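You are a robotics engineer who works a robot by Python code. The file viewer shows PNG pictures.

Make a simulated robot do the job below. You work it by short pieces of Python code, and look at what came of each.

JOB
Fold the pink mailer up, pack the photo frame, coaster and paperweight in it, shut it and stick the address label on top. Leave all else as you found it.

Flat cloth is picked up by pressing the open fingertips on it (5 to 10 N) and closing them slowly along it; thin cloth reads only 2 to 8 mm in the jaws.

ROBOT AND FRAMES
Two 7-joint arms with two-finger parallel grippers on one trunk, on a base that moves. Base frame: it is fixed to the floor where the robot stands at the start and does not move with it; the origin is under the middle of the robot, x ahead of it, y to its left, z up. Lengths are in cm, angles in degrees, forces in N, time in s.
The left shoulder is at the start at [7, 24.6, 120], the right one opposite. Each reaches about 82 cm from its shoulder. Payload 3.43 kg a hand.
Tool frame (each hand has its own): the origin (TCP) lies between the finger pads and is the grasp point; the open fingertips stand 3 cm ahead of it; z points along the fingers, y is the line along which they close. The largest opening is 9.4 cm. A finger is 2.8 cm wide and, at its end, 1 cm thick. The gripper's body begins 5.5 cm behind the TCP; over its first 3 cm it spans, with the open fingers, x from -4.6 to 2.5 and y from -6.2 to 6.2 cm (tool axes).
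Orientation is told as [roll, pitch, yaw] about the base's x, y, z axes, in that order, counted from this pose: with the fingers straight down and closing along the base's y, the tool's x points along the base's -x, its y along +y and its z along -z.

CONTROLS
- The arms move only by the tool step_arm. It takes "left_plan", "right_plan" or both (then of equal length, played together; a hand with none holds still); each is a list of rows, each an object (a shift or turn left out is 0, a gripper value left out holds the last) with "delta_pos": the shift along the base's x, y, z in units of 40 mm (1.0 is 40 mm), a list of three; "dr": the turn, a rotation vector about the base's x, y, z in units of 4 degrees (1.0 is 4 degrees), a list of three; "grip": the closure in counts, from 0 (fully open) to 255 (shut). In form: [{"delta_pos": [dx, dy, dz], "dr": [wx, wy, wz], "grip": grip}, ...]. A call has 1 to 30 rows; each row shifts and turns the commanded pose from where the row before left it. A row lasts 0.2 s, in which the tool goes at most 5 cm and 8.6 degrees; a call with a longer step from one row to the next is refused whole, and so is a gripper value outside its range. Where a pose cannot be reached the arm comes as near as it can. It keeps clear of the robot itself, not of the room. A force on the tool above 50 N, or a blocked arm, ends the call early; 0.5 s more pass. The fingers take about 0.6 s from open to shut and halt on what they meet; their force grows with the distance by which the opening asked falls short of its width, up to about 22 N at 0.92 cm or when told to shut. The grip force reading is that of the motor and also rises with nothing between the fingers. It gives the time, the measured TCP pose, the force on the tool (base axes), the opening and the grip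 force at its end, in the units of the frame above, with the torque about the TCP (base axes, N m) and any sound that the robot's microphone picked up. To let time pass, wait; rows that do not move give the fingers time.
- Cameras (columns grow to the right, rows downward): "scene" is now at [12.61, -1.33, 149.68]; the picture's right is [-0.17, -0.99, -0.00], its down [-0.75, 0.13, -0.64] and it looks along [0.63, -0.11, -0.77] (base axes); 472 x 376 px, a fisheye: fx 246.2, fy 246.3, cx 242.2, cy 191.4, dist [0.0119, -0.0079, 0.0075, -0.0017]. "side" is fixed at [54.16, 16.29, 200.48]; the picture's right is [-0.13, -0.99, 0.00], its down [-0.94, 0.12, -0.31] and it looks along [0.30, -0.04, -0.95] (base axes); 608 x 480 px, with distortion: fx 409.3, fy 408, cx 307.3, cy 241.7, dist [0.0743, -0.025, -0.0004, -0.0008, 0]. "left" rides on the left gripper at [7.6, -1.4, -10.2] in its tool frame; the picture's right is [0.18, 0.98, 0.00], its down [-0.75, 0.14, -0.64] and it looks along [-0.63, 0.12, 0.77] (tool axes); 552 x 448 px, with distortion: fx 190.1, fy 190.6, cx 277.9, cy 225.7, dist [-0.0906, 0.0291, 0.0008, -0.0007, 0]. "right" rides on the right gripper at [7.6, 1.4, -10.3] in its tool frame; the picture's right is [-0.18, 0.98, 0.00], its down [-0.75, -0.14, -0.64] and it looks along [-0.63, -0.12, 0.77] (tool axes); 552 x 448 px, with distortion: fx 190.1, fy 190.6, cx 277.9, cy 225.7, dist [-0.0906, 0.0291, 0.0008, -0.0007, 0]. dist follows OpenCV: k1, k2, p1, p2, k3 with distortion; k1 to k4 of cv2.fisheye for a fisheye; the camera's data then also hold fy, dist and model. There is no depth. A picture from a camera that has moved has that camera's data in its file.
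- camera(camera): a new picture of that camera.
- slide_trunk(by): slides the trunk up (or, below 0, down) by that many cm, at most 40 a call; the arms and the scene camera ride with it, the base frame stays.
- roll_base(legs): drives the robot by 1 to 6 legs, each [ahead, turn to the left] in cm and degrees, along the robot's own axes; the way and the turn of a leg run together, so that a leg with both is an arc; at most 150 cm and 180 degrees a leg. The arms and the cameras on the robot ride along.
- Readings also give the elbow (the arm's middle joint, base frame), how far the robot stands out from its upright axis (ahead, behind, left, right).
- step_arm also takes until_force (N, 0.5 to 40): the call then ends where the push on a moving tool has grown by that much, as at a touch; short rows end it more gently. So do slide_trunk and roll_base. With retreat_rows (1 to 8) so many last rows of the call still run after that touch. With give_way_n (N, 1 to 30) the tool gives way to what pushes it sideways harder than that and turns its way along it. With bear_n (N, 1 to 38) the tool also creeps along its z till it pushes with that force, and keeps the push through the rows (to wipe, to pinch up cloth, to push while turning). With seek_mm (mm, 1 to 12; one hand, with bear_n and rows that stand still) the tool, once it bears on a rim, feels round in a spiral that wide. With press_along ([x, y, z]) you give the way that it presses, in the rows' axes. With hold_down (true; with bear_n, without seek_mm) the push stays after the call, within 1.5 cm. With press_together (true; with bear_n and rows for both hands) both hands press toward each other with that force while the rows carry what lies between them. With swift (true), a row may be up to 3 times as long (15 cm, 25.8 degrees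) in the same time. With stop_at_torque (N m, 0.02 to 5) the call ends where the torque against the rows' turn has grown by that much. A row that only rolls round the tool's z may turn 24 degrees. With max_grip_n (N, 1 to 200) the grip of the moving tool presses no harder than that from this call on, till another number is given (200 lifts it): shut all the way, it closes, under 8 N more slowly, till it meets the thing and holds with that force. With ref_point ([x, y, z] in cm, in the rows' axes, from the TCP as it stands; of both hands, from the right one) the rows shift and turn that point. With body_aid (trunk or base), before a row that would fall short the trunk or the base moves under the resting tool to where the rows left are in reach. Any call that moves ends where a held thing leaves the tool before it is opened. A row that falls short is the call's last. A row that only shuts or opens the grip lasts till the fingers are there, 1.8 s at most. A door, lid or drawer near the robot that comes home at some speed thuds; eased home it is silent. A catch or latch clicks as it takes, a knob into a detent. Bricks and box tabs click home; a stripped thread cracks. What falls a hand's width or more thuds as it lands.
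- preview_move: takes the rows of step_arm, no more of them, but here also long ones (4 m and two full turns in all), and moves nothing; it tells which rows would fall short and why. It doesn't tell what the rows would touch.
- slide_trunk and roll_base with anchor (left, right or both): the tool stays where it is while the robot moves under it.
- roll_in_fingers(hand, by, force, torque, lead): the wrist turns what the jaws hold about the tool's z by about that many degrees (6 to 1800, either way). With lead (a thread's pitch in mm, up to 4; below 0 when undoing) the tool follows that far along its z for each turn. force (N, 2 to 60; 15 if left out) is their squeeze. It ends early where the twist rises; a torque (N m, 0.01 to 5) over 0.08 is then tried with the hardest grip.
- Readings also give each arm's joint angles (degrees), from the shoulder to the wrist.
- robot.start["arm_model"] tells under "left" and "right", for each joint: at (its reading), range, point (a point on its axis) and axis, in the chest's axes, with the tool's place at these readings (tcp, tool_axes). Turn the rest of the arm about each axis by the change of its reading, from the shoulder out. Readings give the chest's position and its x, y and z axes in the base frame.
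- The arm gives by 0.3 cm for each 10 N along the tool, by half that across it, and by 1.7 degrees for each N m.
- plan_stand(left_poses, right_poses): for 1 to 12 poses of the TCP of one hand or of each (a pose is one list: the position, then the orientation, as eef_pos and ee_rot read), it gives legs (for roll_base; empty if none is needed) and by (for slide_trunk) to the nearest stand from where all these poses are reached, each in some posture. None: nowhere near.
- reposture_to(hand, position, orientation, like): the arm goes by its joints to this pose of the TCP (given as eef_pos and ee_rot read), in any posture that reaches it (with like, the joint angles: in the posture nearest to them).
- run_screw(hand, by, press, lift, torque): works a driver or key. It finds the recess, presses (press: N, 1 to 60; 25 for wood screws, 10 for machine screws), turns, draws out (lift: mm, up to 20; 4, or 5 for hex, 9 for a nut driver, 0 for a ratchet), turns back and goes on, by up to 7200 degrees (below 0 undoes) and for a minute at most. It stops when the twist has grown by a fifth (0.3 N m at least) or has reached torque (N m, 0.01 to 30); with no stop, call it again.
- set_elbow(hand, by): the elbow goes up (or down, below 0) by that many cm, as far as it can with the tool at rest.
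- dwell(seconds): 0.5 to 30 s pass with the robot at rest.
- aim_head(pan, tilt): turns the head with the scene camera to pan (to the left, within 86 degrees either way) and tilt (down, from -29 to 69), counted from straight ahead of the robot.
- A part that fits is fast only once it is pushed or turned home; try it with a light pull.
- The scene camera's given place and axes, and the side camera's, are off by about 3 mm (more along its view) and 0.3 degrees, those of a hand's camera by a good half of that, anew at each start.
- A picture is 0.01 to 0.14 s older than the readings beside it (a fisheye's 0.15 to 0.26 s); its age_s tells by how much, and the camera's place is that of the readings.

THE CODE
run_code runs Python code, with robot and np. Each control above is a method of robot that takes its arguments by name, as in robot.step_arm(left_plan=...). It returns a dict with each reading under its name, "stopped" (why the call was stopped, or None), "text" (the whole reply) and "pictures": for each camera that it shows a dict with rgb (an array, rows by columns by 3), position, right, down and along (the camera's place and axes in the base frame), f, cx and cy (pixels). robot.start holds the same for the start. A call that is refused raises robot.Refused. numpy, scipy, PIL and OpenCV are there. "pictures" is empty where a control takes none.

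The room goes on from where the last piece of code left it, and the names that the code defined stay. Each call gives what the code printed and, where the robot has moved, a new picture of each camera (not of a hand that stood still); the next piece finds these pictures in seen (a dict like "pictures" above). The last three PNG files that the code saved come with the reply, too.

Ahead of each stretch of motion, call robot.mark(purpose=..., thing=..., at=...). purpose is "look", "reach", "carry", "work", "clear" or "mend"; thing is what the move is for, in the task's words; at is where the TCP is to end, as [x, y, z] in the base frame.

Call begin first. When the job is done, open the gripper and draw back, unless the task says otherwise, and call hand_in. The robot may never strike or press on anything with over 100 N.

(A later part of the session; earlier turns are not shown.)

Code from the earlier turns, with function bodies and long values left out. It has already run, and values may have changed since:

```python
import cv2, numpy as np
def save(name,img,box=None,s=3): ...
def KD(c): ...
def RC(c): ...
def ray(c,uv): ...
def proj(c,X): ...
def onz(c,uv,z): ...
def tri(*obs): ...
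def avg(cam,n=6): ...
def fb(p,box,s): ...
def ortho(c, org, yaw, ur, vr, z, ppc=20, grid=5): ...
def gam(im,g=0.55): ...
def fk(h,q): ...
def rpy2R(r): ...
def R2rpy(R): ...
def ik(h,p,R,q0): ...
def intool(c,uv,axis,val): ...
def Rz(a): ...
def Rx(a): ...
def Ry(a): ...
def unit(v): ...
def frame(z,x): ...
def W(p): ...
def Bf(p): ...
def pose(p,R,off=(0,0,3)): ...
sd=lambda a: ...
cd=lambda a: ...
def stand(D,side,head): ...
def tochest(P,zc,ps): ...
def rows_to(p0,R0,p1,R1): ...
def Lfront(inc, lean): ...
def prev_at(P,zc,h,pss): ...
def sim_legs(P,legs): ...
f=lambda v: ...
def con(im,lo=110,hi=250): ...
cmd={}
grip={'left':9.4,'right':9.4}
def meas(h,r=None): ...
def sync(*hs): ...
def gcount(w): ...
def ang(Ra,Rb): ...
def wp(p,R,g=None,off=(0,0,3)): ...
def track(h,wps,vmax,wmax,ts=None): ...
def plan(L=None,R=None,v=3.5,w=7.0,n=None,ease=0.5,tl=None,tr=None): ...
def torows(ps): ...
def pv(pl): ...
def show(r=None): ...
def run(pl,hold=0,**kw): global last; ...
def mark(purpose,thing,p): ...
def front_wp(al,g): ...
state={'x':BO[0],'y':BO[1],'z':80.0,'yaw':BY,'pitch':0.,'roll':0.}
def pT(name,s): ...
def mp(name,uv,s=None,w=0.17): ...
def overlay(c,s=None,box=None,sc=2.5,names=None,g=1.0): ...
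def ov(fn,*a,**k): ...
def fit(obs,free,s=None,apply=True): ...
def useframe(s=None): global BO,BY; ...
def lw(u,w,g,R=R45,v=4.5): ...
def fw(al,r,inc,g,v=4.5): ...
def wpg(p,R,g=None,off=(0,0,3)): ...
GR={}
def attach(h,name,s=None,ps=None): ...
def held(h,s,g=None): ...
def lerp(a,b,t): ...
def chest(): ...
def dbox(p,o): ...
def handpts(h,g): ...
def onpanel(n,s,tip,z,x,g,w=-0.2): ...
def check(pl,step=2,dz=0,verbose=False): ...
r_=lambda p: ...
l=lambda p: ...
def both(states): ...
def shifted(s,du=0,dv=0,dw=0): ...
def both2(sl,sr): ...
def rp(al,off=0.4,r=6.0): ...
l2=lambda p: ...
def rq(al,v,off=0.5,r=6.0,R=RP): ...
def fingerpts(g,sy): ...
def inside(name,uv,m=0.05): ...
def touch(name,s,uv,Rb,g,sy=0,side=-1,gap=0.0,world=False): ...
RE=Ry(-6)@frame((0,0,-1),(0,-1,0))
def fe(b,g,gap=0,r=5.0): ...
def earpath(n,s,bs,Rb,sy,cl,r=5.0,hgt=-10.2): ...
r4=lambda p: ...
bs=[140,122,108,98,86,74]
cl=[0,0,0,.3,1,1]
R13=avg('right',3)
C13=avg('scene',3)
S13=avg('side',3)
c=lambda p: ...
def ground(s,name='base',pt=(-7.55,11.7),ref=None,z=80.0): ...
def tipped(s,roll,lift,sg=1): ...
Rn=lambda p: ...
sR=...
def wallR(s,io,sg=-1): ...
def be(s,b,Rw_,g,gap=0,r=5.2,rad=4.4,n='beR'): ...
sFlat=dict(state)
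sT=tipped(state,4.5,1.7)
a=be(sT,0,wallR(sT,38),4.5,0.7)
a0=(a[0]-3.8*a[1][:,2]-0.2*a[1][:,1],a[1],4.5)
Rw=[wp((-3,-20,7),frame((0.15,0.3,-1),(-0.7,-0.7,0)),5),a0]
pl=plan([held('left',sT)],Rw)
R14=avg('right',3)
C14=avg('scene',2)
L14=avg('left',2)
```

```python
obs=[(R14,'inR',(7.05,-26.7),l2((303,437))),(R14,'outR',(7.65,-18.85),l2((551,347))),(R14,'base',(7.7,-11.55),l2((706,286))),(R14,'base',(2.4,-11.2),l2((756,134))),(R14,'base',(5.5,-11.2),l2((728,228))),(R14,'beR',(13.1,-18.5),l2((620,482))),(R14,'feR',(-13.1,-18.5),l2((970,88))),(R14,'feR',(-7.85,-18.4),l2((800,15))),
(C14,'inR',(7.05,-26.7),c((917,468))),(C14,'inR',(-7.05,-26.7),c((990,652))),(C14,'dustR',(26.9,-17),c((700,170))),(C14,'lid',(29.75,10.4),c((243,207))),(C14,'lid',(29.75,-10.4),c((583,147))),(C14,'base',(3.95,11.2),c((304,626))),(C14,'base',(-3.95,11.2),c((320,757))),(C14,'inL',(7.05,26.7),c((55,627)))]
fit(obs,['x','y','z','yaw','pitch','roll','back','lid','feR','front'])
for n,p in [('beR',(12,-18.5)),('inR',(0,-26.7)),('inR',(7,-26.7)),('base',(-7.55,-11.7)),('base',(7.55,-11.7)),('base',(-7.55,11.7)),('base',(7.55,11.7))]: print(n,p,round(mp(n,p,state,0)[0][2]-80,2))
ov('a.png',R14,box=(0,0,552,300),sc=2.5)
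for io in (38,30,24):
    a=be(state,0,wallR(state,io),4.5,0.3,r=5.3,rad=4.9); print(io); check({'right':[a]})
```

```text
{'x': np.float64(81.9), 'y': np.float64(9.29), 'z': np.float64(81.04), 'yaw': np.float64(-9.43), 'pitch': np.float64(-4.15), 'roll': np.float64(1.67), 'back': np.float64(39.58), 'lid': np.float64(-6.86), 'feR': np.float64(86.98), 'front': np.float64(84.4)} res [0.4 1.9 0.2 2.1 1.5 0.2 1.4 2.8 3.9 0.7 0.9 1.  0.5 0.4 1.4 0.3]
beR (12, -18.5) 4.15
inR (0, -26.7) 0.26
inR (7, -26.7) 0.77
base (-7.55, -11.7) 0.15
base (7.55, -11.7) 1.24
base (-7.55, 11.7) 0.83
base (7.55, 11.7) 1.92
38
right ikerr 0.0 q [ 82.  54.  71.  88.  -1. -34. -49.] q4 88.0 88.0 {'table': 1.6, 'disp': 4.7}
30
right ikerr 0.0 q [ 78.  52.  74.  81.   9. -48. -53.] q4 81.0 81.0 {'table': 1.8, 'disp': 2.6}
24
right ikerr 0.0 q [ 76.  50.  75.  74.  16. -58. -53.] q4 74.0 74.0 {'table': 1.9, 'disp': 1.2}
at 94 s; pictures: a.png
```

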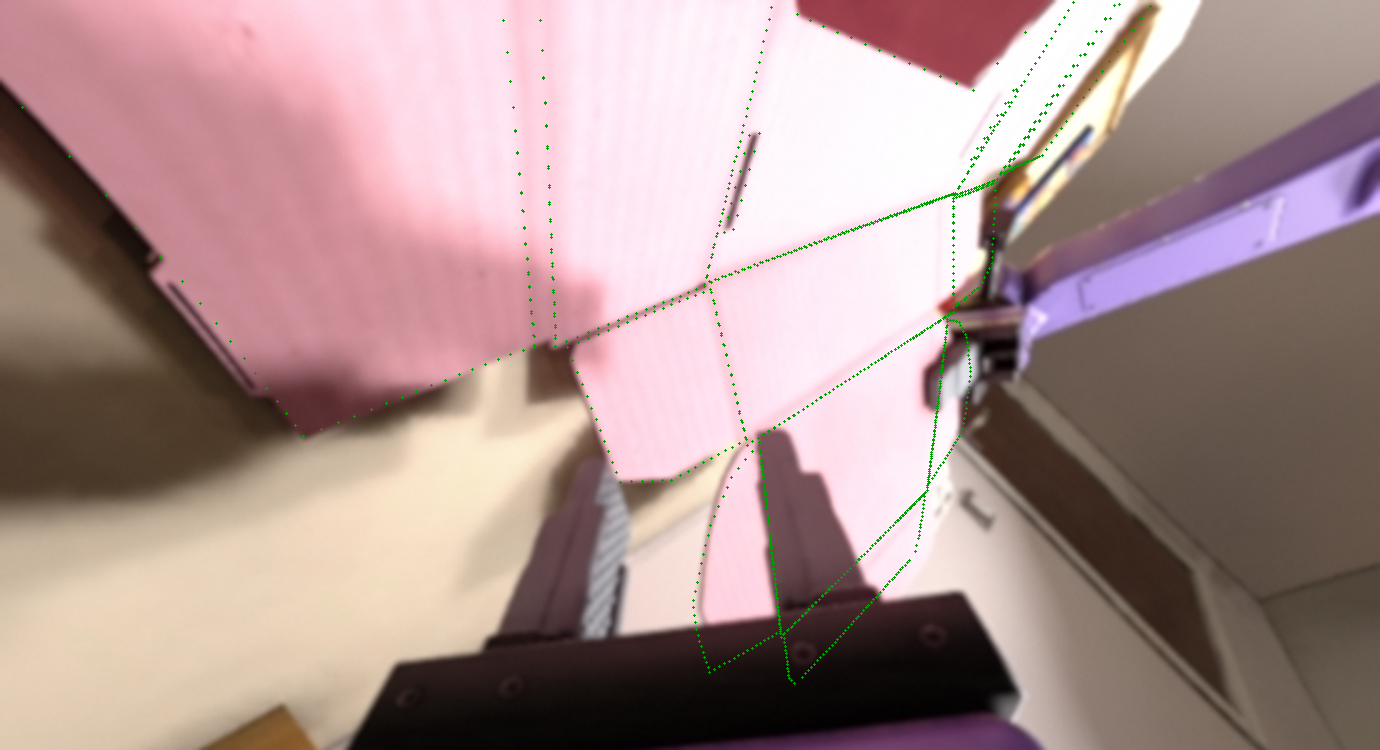

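```python
sync('right'); sS=dict(state)
a=be(sS,0,wallR(sS,36),4.5,0.4,r=5.3,rad=4.6); a0=(a[0]-3.3*a[1][:,2]-0.3*a[1][:,1],a[1],4.5)
Rw=[a0,a]+[be(sS,b,wallR(sS,36),4.5,r=5.2,rad=4.4) for b in (20,40)]
pl=plan(R=Rw,v=1.6); check(pl)
mark('work','fold the back right ear of the pink mailer in',Rw[-1][0]); run(pl)
sM=dict(sFlat,yaw=-12.0)
Rw=[be(sM,62,wallR(sM,48),4.5,r=5.0,rad=4.2)]
pl=plan([held('left',shifted(sFlat,0,0,-0.1))],Rw,n=5); run(pl)
state.update(sM); state.update(beR=62,front=83,feR=85)
R14=avg('right',3);C14=avg('scene',2)
ov('a.png',R14,box=(0,0,552,300),sc=2.5); ov('c.png',C14,box=(110,110,370,310),sc=5)
```

```text
right ikerr 0.0 q [ 88.  61.  67. 100.  -3. -31. -48.] q4 87.0 102.0 {'table': 1.8, 'disp': 2.9}
t 96.6 stopped: None []
  l tip [17.1   9.41 10.39] z [ 0.01 -1.    0.08] x [-0.72 -0.06 -0.69] F [-1.11  0.75 -0.6 ] T [ 0.16 -0.06 -0.2 ] w 0.68 gf 21.6 dev 0.28 0.8 q [ 76.  28.  66.  40.  56. -98. -44.]
  r tip [  8.99 -14.01   7.98] z [ 0.35  0.85 -0.4 ] x [-0.72 -0.03 -0.69] F [ 1.14 -0.85 -0.5 ] T [0.02 0.06 0.02] w 4.5 gf 0.5 dev 0.40 0.4 q [ 88.  62.  67. 101.  -4. -30. -48.]
  >> right joints allow a turn about the tool's z of: [260.0, -170.0]
t 98.4 stopped: None []
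  l tip [17.27  8.8   8.58] z [ 0.03 -1.    0.01] x [-0.72 -0.02 -0.7 ] F [-1.02  0.78  1.4 ] T [ 0.01  0.05 -0.19] w 0.66 gf 21.7 dev 0.17 0.4 q [ 76.  28.  64.  41.  53. -94. -47.]
  r tip [  7.81 -12.19   7.07] z [ 0.43  0.68 -0.59] x [-0.8  -0.02 -0.6 ] F [ 0.92 -1.22 -1.5 ] T [-0.01 -0.03  0.01] w 4.5 gf 0.5 dev 0.24 0.4 q [116.  50.  38. 112. -16.  -6. -28.]
  >> left joints allow a turn about the tool's z of: [130.0, -220.0]
  >> right joints allow a turn about the tool's z of: [280.0, -200.0]
at 98 s; pictures: scene, right, left, side, a.png, c.png
```

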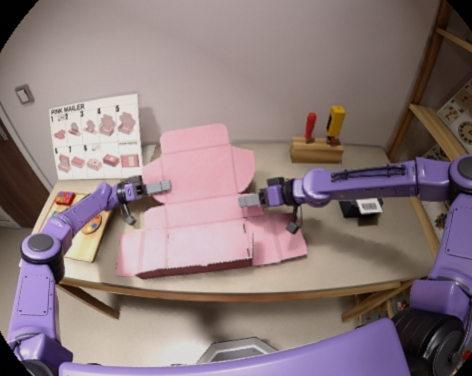

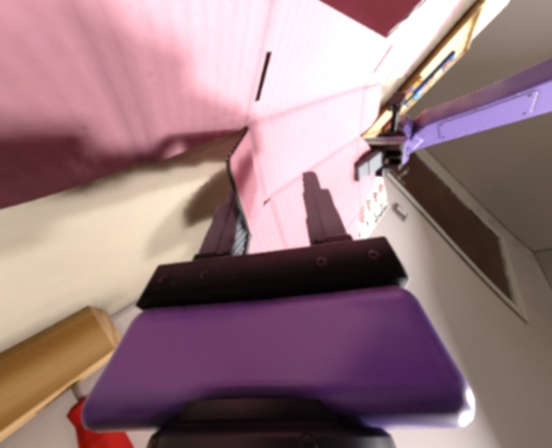

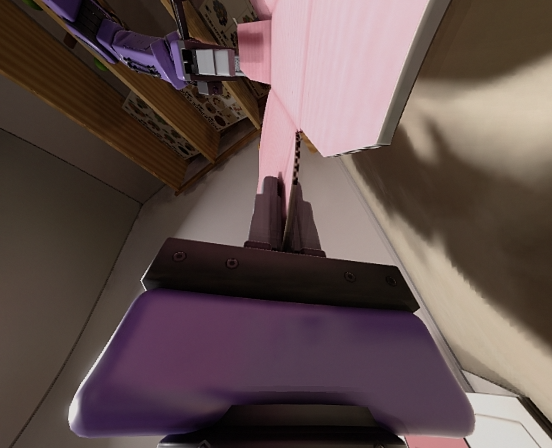

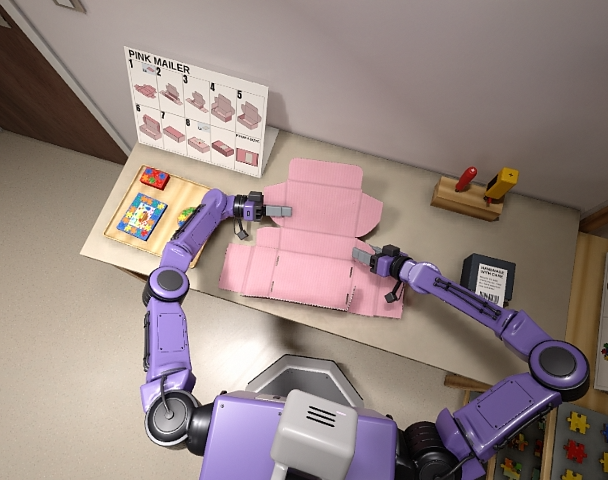

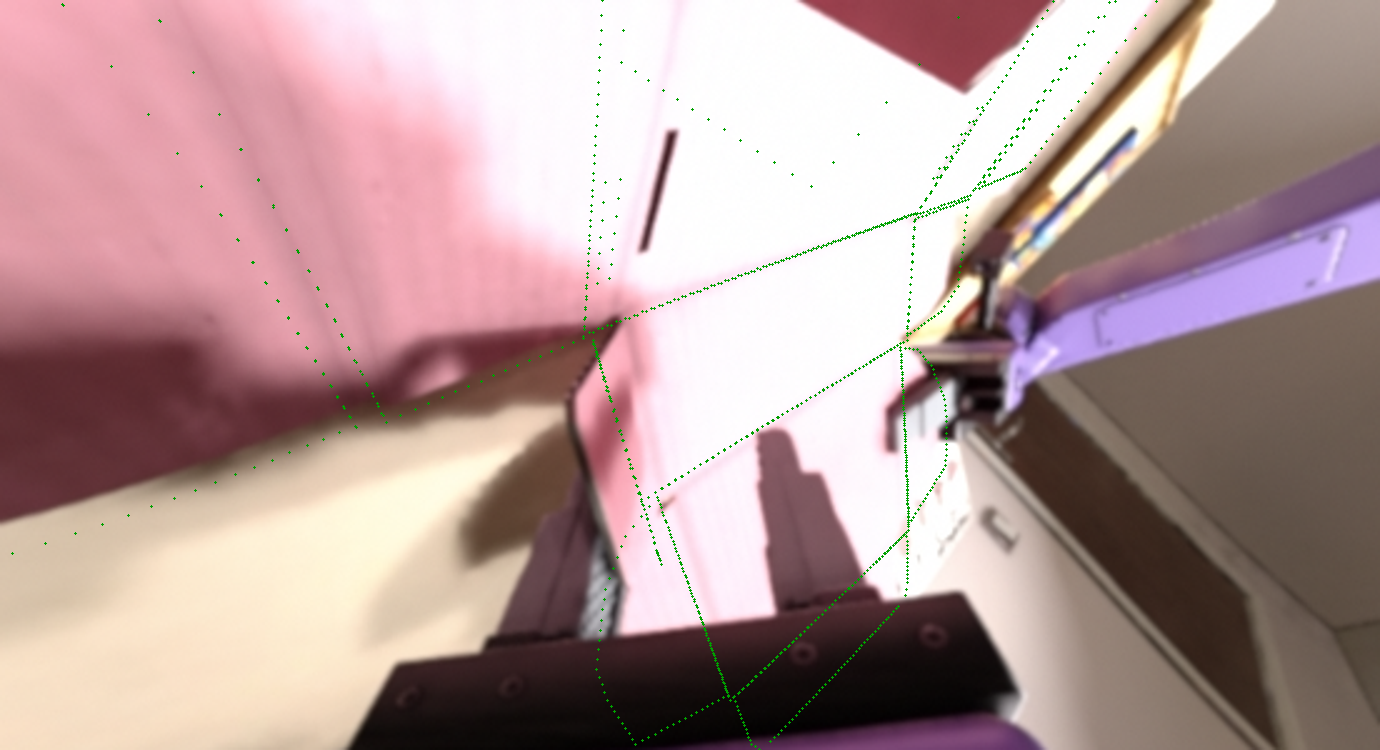

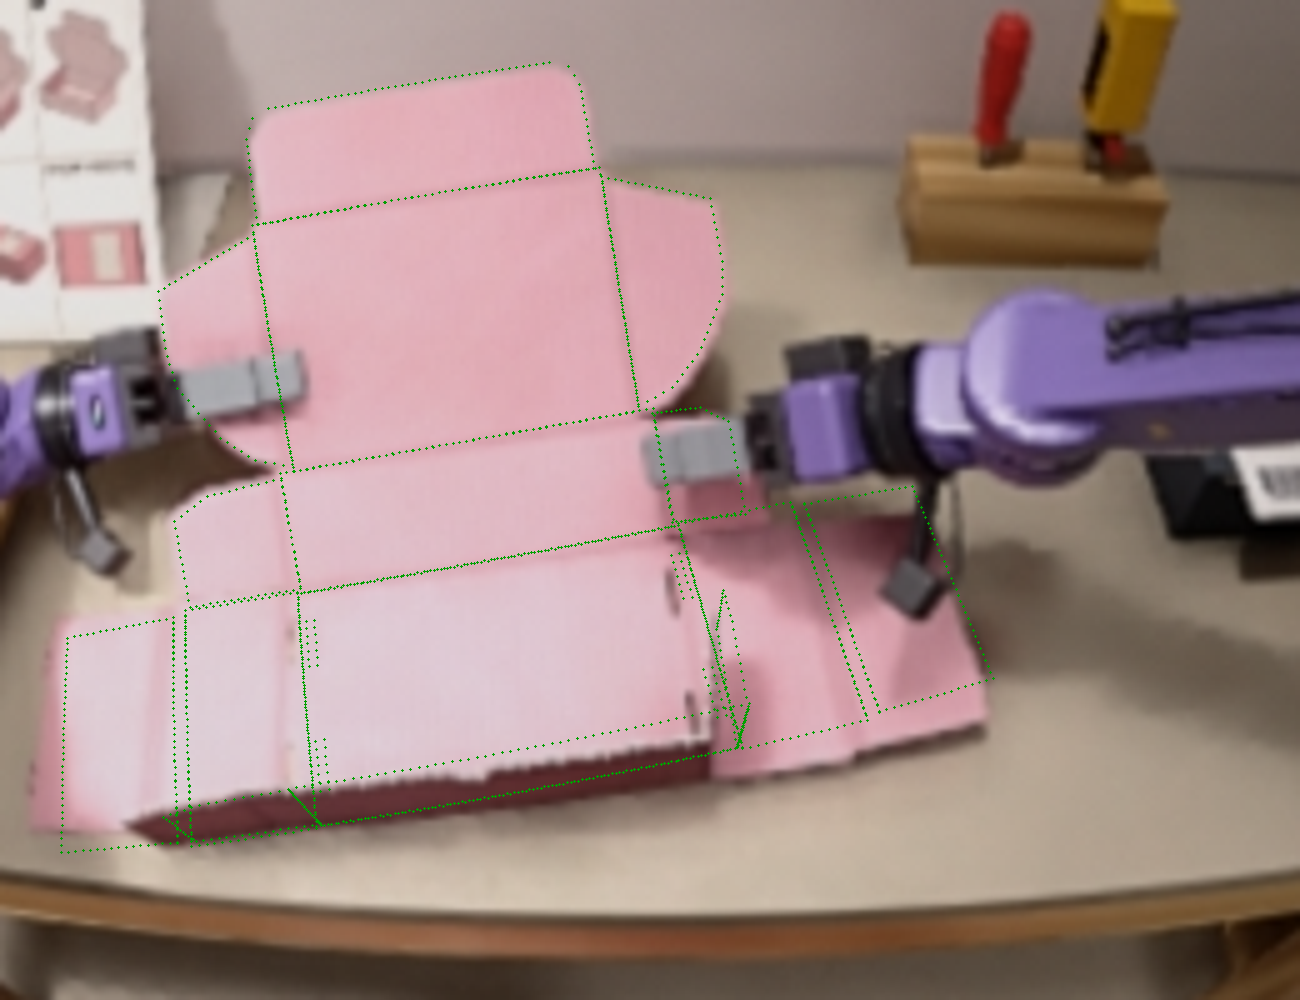

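```python
L14=avg('left',2)
obs=[(R14,'base',(7.7,-11.55),l2((619,319))),(R14,'base',(2.4,-11.2),l2((672,131))),(R14,'base',(5.5,-11.2),l2((643,251))),(R14,'back',(14.7,-11.3),l2((660,510))),(R14,'feR',(-13.1,-18.5),l2((964,93))),(R14,'beR',(7.85,-18.5),l2((570,400))),(R14,'beR',(13.1,-18.5),l2((621,581))),
(C14,'inR',(-7.05,-26.7),c((987,724))),(C14,'dustR',(26.9,-17),c((712,203))),(C14,'lid',(29.75,10.4),c((258,224))),(C14,'base',(3.95,11.2),c((291,631))),(C14,'base',(3.95,-11.2),c((672,590))),(C14,'inL',(7.05,26.7),c((60,619))),(C14,'inL',(-7.05,26.7),c((31,830))),(C14,'front',(-14.75,-11.45),c((708,740)))]
state['beR']=45
fit(obs,['x','y','z','yaw','pitch','roll','back','lid','feR','front','beR'])
R,t=pT('beR',state); p,Rt=meas('right'); print('lower finger tip on ear',R.T@(p+Rt@np.array([0,-2.25,3])-t))
for n,p in [('inR',(0,-26.7)),('base',(-7.55,-11.7)),('base',(7.55,-11.7)),('base',(-7.55,11.7)),('base',(7.55,11.7))]: print(n,p,round(mp(n,p,state,0)[0][2]-80,2))
ov('a.png',R14,box=(0,0,552,300),sc=2.5)
```

```text
{'x': np.float64(80.91), 'y': np.float64(11.03), 'z': np.float64(80.64), 'yaw': np.float64(-17.21), 'pitch': np.float64(-1.21), 'roll': np.float64(-2.19), 'back': np.float64(33.06), 'lid': np.float64(12.07), 'feR': np.float64(85.92), 'front': np.float64(83.76), 'beR': np.float64(39.36)} res [1.4 0.8 0.6 6.6 0.1 0.2 0.4 0.8 2.5 1.7 1.4 0.9 1.3 1.9 1.6]
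lower finger tip on ear [ 12.23 -15.22  -0.21]
inR (0, -26.7) 1.66
base (-7.55, -11.7) 0.93
base (7.55, -11.7) 1.25
base (-7.55, 11.7) 0.04
base (7.55, 11.7) 0.36
at 98 s; pictures: a.png
```

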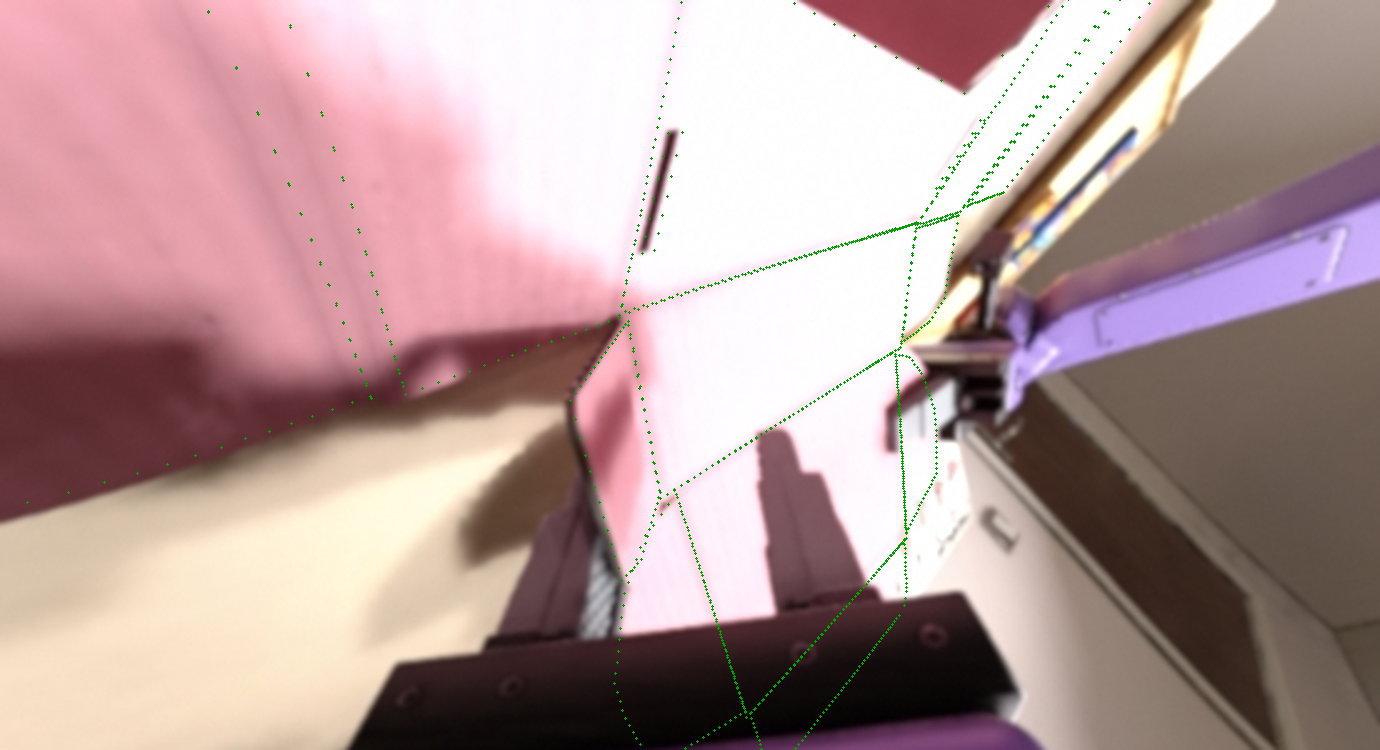

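```python
sync('right'); R,t=pT('beR',state); p,Rt=meas('right'); Rl=R.T@Rt; print(Rl)
zl=unit(Rl[:,2]*[1,1,0]); Rl2=frame(zl,np.cross((0,0,1),zl)); print(Rl2)
GR['right']=('beR',np.array([12.2,-15.25,0.09])-3*zl,Rl2)
sN=dict(sFlat,front=83,feR=86,z=80.15,back=36)
w0=held('right',dict(state,beR=45),0)
Rw=[held('right',dict(lerp(state,sN,min(1,(b-45)/35)),beR=b),0) for b in (60,80,100,120,138,153)]
pl0=plan(R=[w0],n=3,ease=0)
c0=cmd['right']; cmd['right']=w0[:2]; g0=grip['right']; grip['right']=0; pl=plan(R=Rw,v=2.5,w=6.5); cmd['right']=c0; grip['right']=g0
check(pl,verbose=True); pv({'right':[c0+(0,)]+pl['right']})
```

```text
[[-1.   -0.07  0.  ]
 [ 0.    0.06  1.  ]
 [-0.07  1.   -0.06]]
[[-1.  0.  0.]
 [ 0.  0.  1.]
 [ 0.  1. -0.]]
    [116.  50.  37. 111. -15.  -6. -25.] 0.0 tab 4.9
    [126.  38.  27. 114. -11.   4. -23.] 0.0 tab 5.1
    [134.  19.  20. 116.  -1.  13. -21.] 0.0 tab 5.0
    [141.  -7.  15. 116.  17.  15. -15.] 0.0 tab 5.0
    [140. -15.  22. 110.  74.  28. -68.] 0.0 tab 5.1
    [135. -21.  26.  99.  88.  51. -89.] 0.0 tab 4.7
    [ 121.  -21.   32.   84.   78.   81. -104.] 0.0 tab 4.1
    [ 106.  -21.   37.   67.   57.  110. -121.] 0.0 tab 3.5
    [  88.  -21.   48.   48.   21.  138. -145.] 0.0 tab 2.2
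    [  79.  -21.   60.   39.  -10.  152. -163.] 0.0 tab 1.3
right ikerr 0.0 q [  79.  -21.   60.   39.  -10.  152. -163.] q4 39.0 116.0 {'table': 1.3}
preview(18 rows): every row is in reach
at 98 s; pictures: scene, side
```

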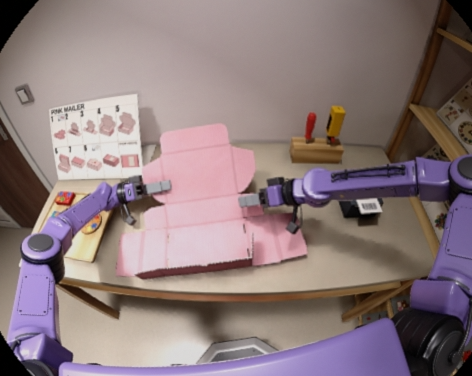

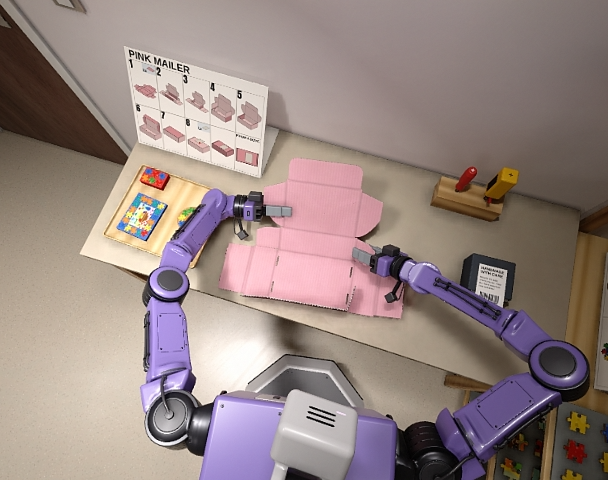

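```python
mark('work','fold the back right ear of the pink mailer in',Rw[-1][0])
run(plan(R=[w0],n=4,ease=0))
pl=plan(R=Rw,v=2.5,w=6.5)
if pv(pl):
    run(pl,hold=5,stop_at_torque=0.5)
    state.update(sN); state['beR']=150
    ov('c.png',avg('scene',2),box=(110,110,370,310),sc=5); ov('b.png',avg('left',2),box=(100,0,452,280),sc=3); ov('a.png',avg('right',2),box=(0,0,552,300),sc=2.5)
```

```text
t 99.6 stopped: None []
  l tip [17.27  8.78  8.56] z [ 0.03 -1.    0.  ] x [-0.72 -0.02 -0.7 ] F [1.55 0.38 0.  ] T [-0.01  0.03 -0.17] w 0.66 gf 21.7 dev 0.16 0.4 q [ 76.  28.  64.  41.  53. -94. -47.]
  r tip [  8.46 -13.11   6.44] z [ 0.44  0.66 -0.61] x [-0.82  0.02 -0.57] F [-0.32  0.03  1.  ] T [-0.11 -0.06  0.16] w 0.69 gf 22.2 dev 0.32 0.7 q [117.  49.  36. 111. -15.  -6. -25.]
  >> right joints allow a turn about the tool's z of: [270.0, -200.0]
preview(17 rows): every row is in reach
t 105.7 stopped: None []
  l tip [17.28  9.1   8.45] z [ 0.02 -1.    0.  ] x [-0.71 -0.02 -0.7 ] F [2.8  2.44 1.9 ] T [-0.09  0.04  0.07] w 0.63 gf 22.0 dev 0.39 0.3 q [ 76.  27.  64.  39.  53. -95. -46.]
  r tip [10.38 -8.13  4.48] z [ 0.27 -0.89 -0.36] x [-0.81 -0.   -0.59] F [-1.71 -3.92  0.2 ] T [-0.01 -0.05 -0.02] w 0.64 gf 21.7 dev 0.16 0.3 q [  81.  -24.   52.   37.  -57. -146.  141.]
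  >> right joints allow a turn about the tool's z of: [0.0, -320.0]
at 106 s; pictures: scene, right, side, c.png, b.png, a.png
```

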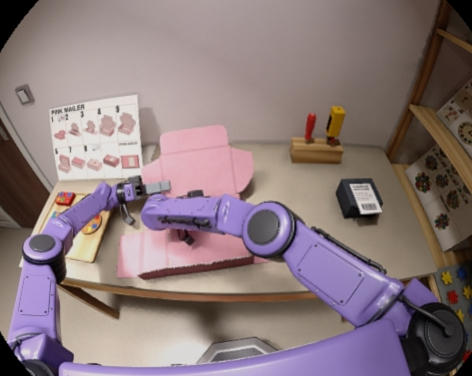

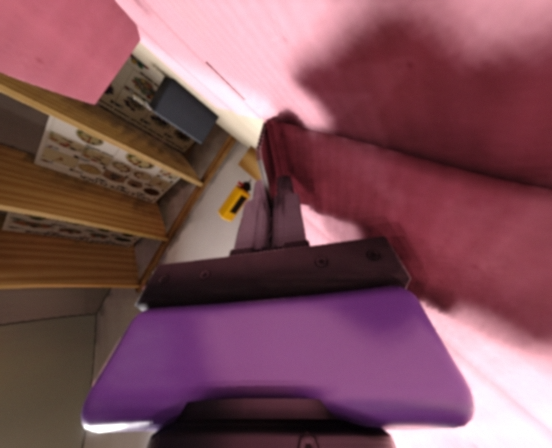

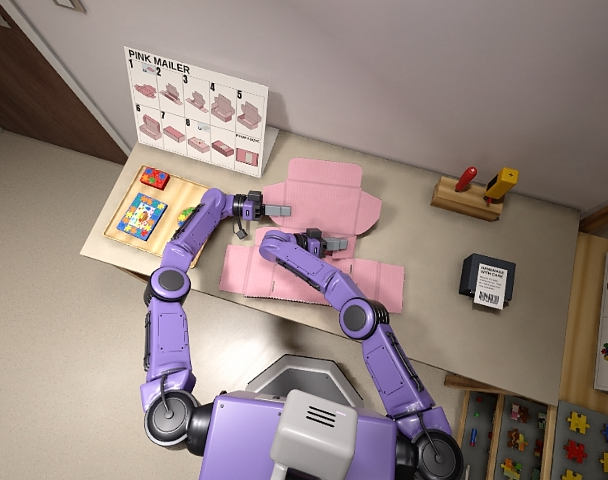

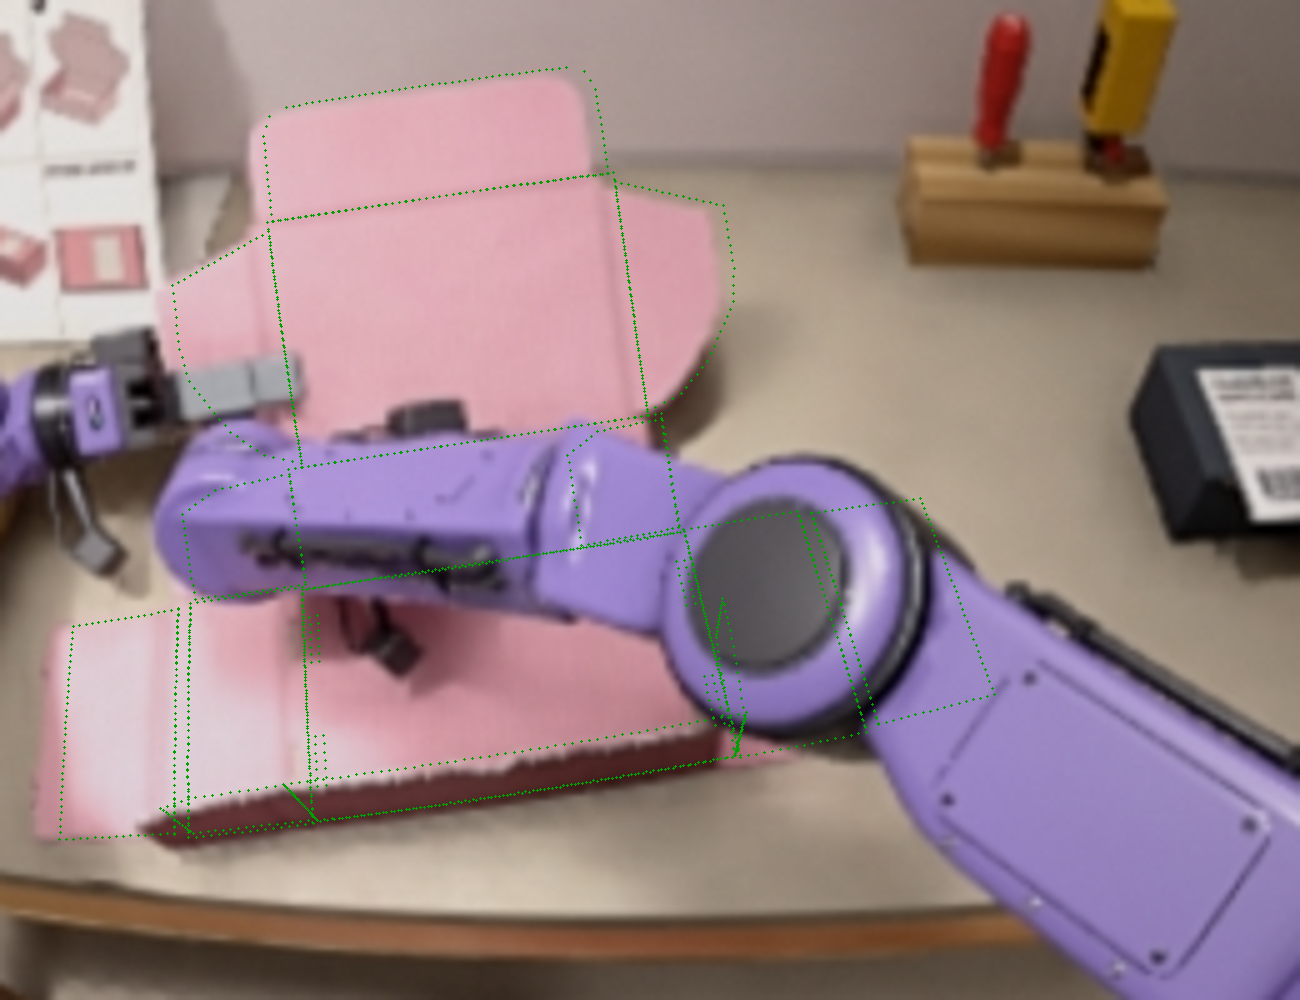

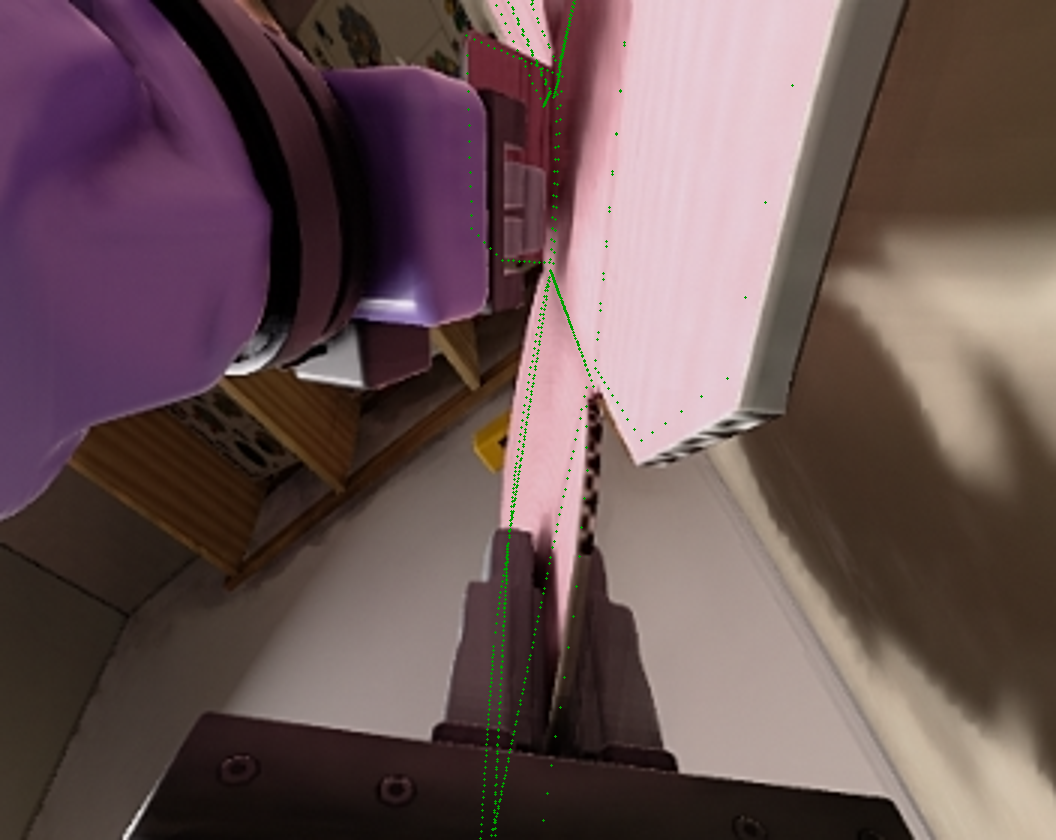

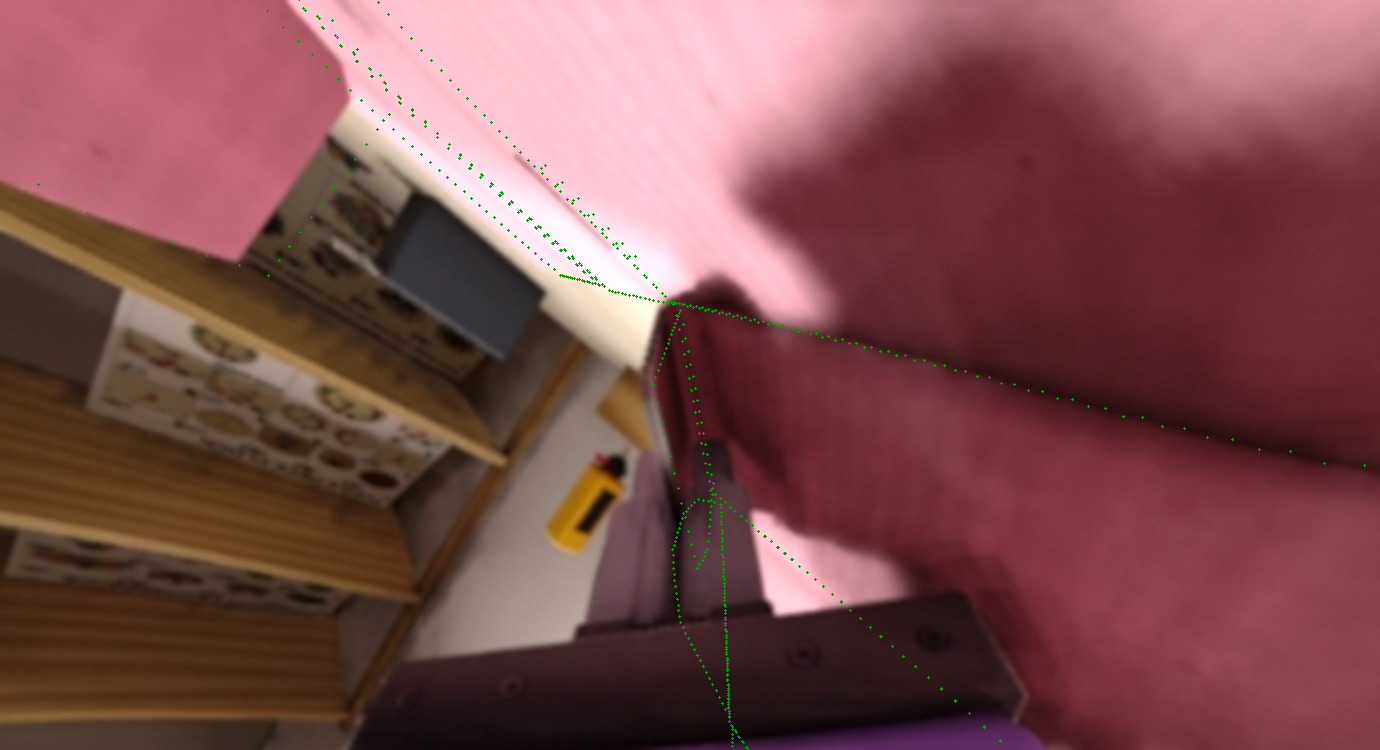

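```python
Rw=[held('right',dict(sN,beR=b),g) for b,g in ((135,0),(115,0),(100,1.5),(90,3.5))]
a=Rw[-1]; Rw.append((a[0]-4.6*a[1][:,2],a[1],4.0))
RH=frame((0.14,0,-1),(-1,0,0))
Rw+=[wp((2.5,-2.5,9),frame((0.3,0,-1),(-1,0,0)),6),wp((0.8,2.0,2.0),RH,9.0)]
pl=plan(R=Rw,v=3,w=6.5); check(pl)
if pv(pl):
    mark('reach','floor of the pink mailer, to hold it down',Rw[-1][0]); run(pl)
    state['beR']=85
    R15=avg('right',3);C15=avg('scene',2);L15=avg('left',2)
    ov('a.png',R15,box=(0,0,552,300),sc=2.5); ov('c.png',C15,box=(110,110,370,310),sc=5); ov('b.png',avg('side',2),box=(220,150,440,360),sc=5)
```

```text
right ikerr 0.0 q [ 81.  14.  86.  93. -76. -99. 111.] q4 38.0 120.0 {'table': 1.3}
preview(19 rows): every row is in reach
t 110.0 stopped: None []
  l tip [17.4   8.93  8.58] z [ 0.03 -1.   -0.  ] x [-0.71 -0.02 -0.7 ] F [ 0.27  0.17 -0.1 ] T [-0.09  0.01  0.08] w 0.63 gf 21.7 dev 0.16 0.4 q [ 76.  27.  64.  40.  53. -94. -47.]
  r tip [0.75 2.06 2.27] z [ 0.14 -0.   -0.99] x [-0.99  0.   -0.14] F [ 0.99 -0.27  0.5 ] T [-0.02 -0.01 -0.02] w 9.0 gf 0.0 dev 0.28 0.2 q [ 87.  13.  79.  93. -74. -93. 109.]
  >> right joints allow a turn about the tool's z of: [100.0, -280.0]
at 110 s; pictures: scene, right, side, a.png, c.png, b.png
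```

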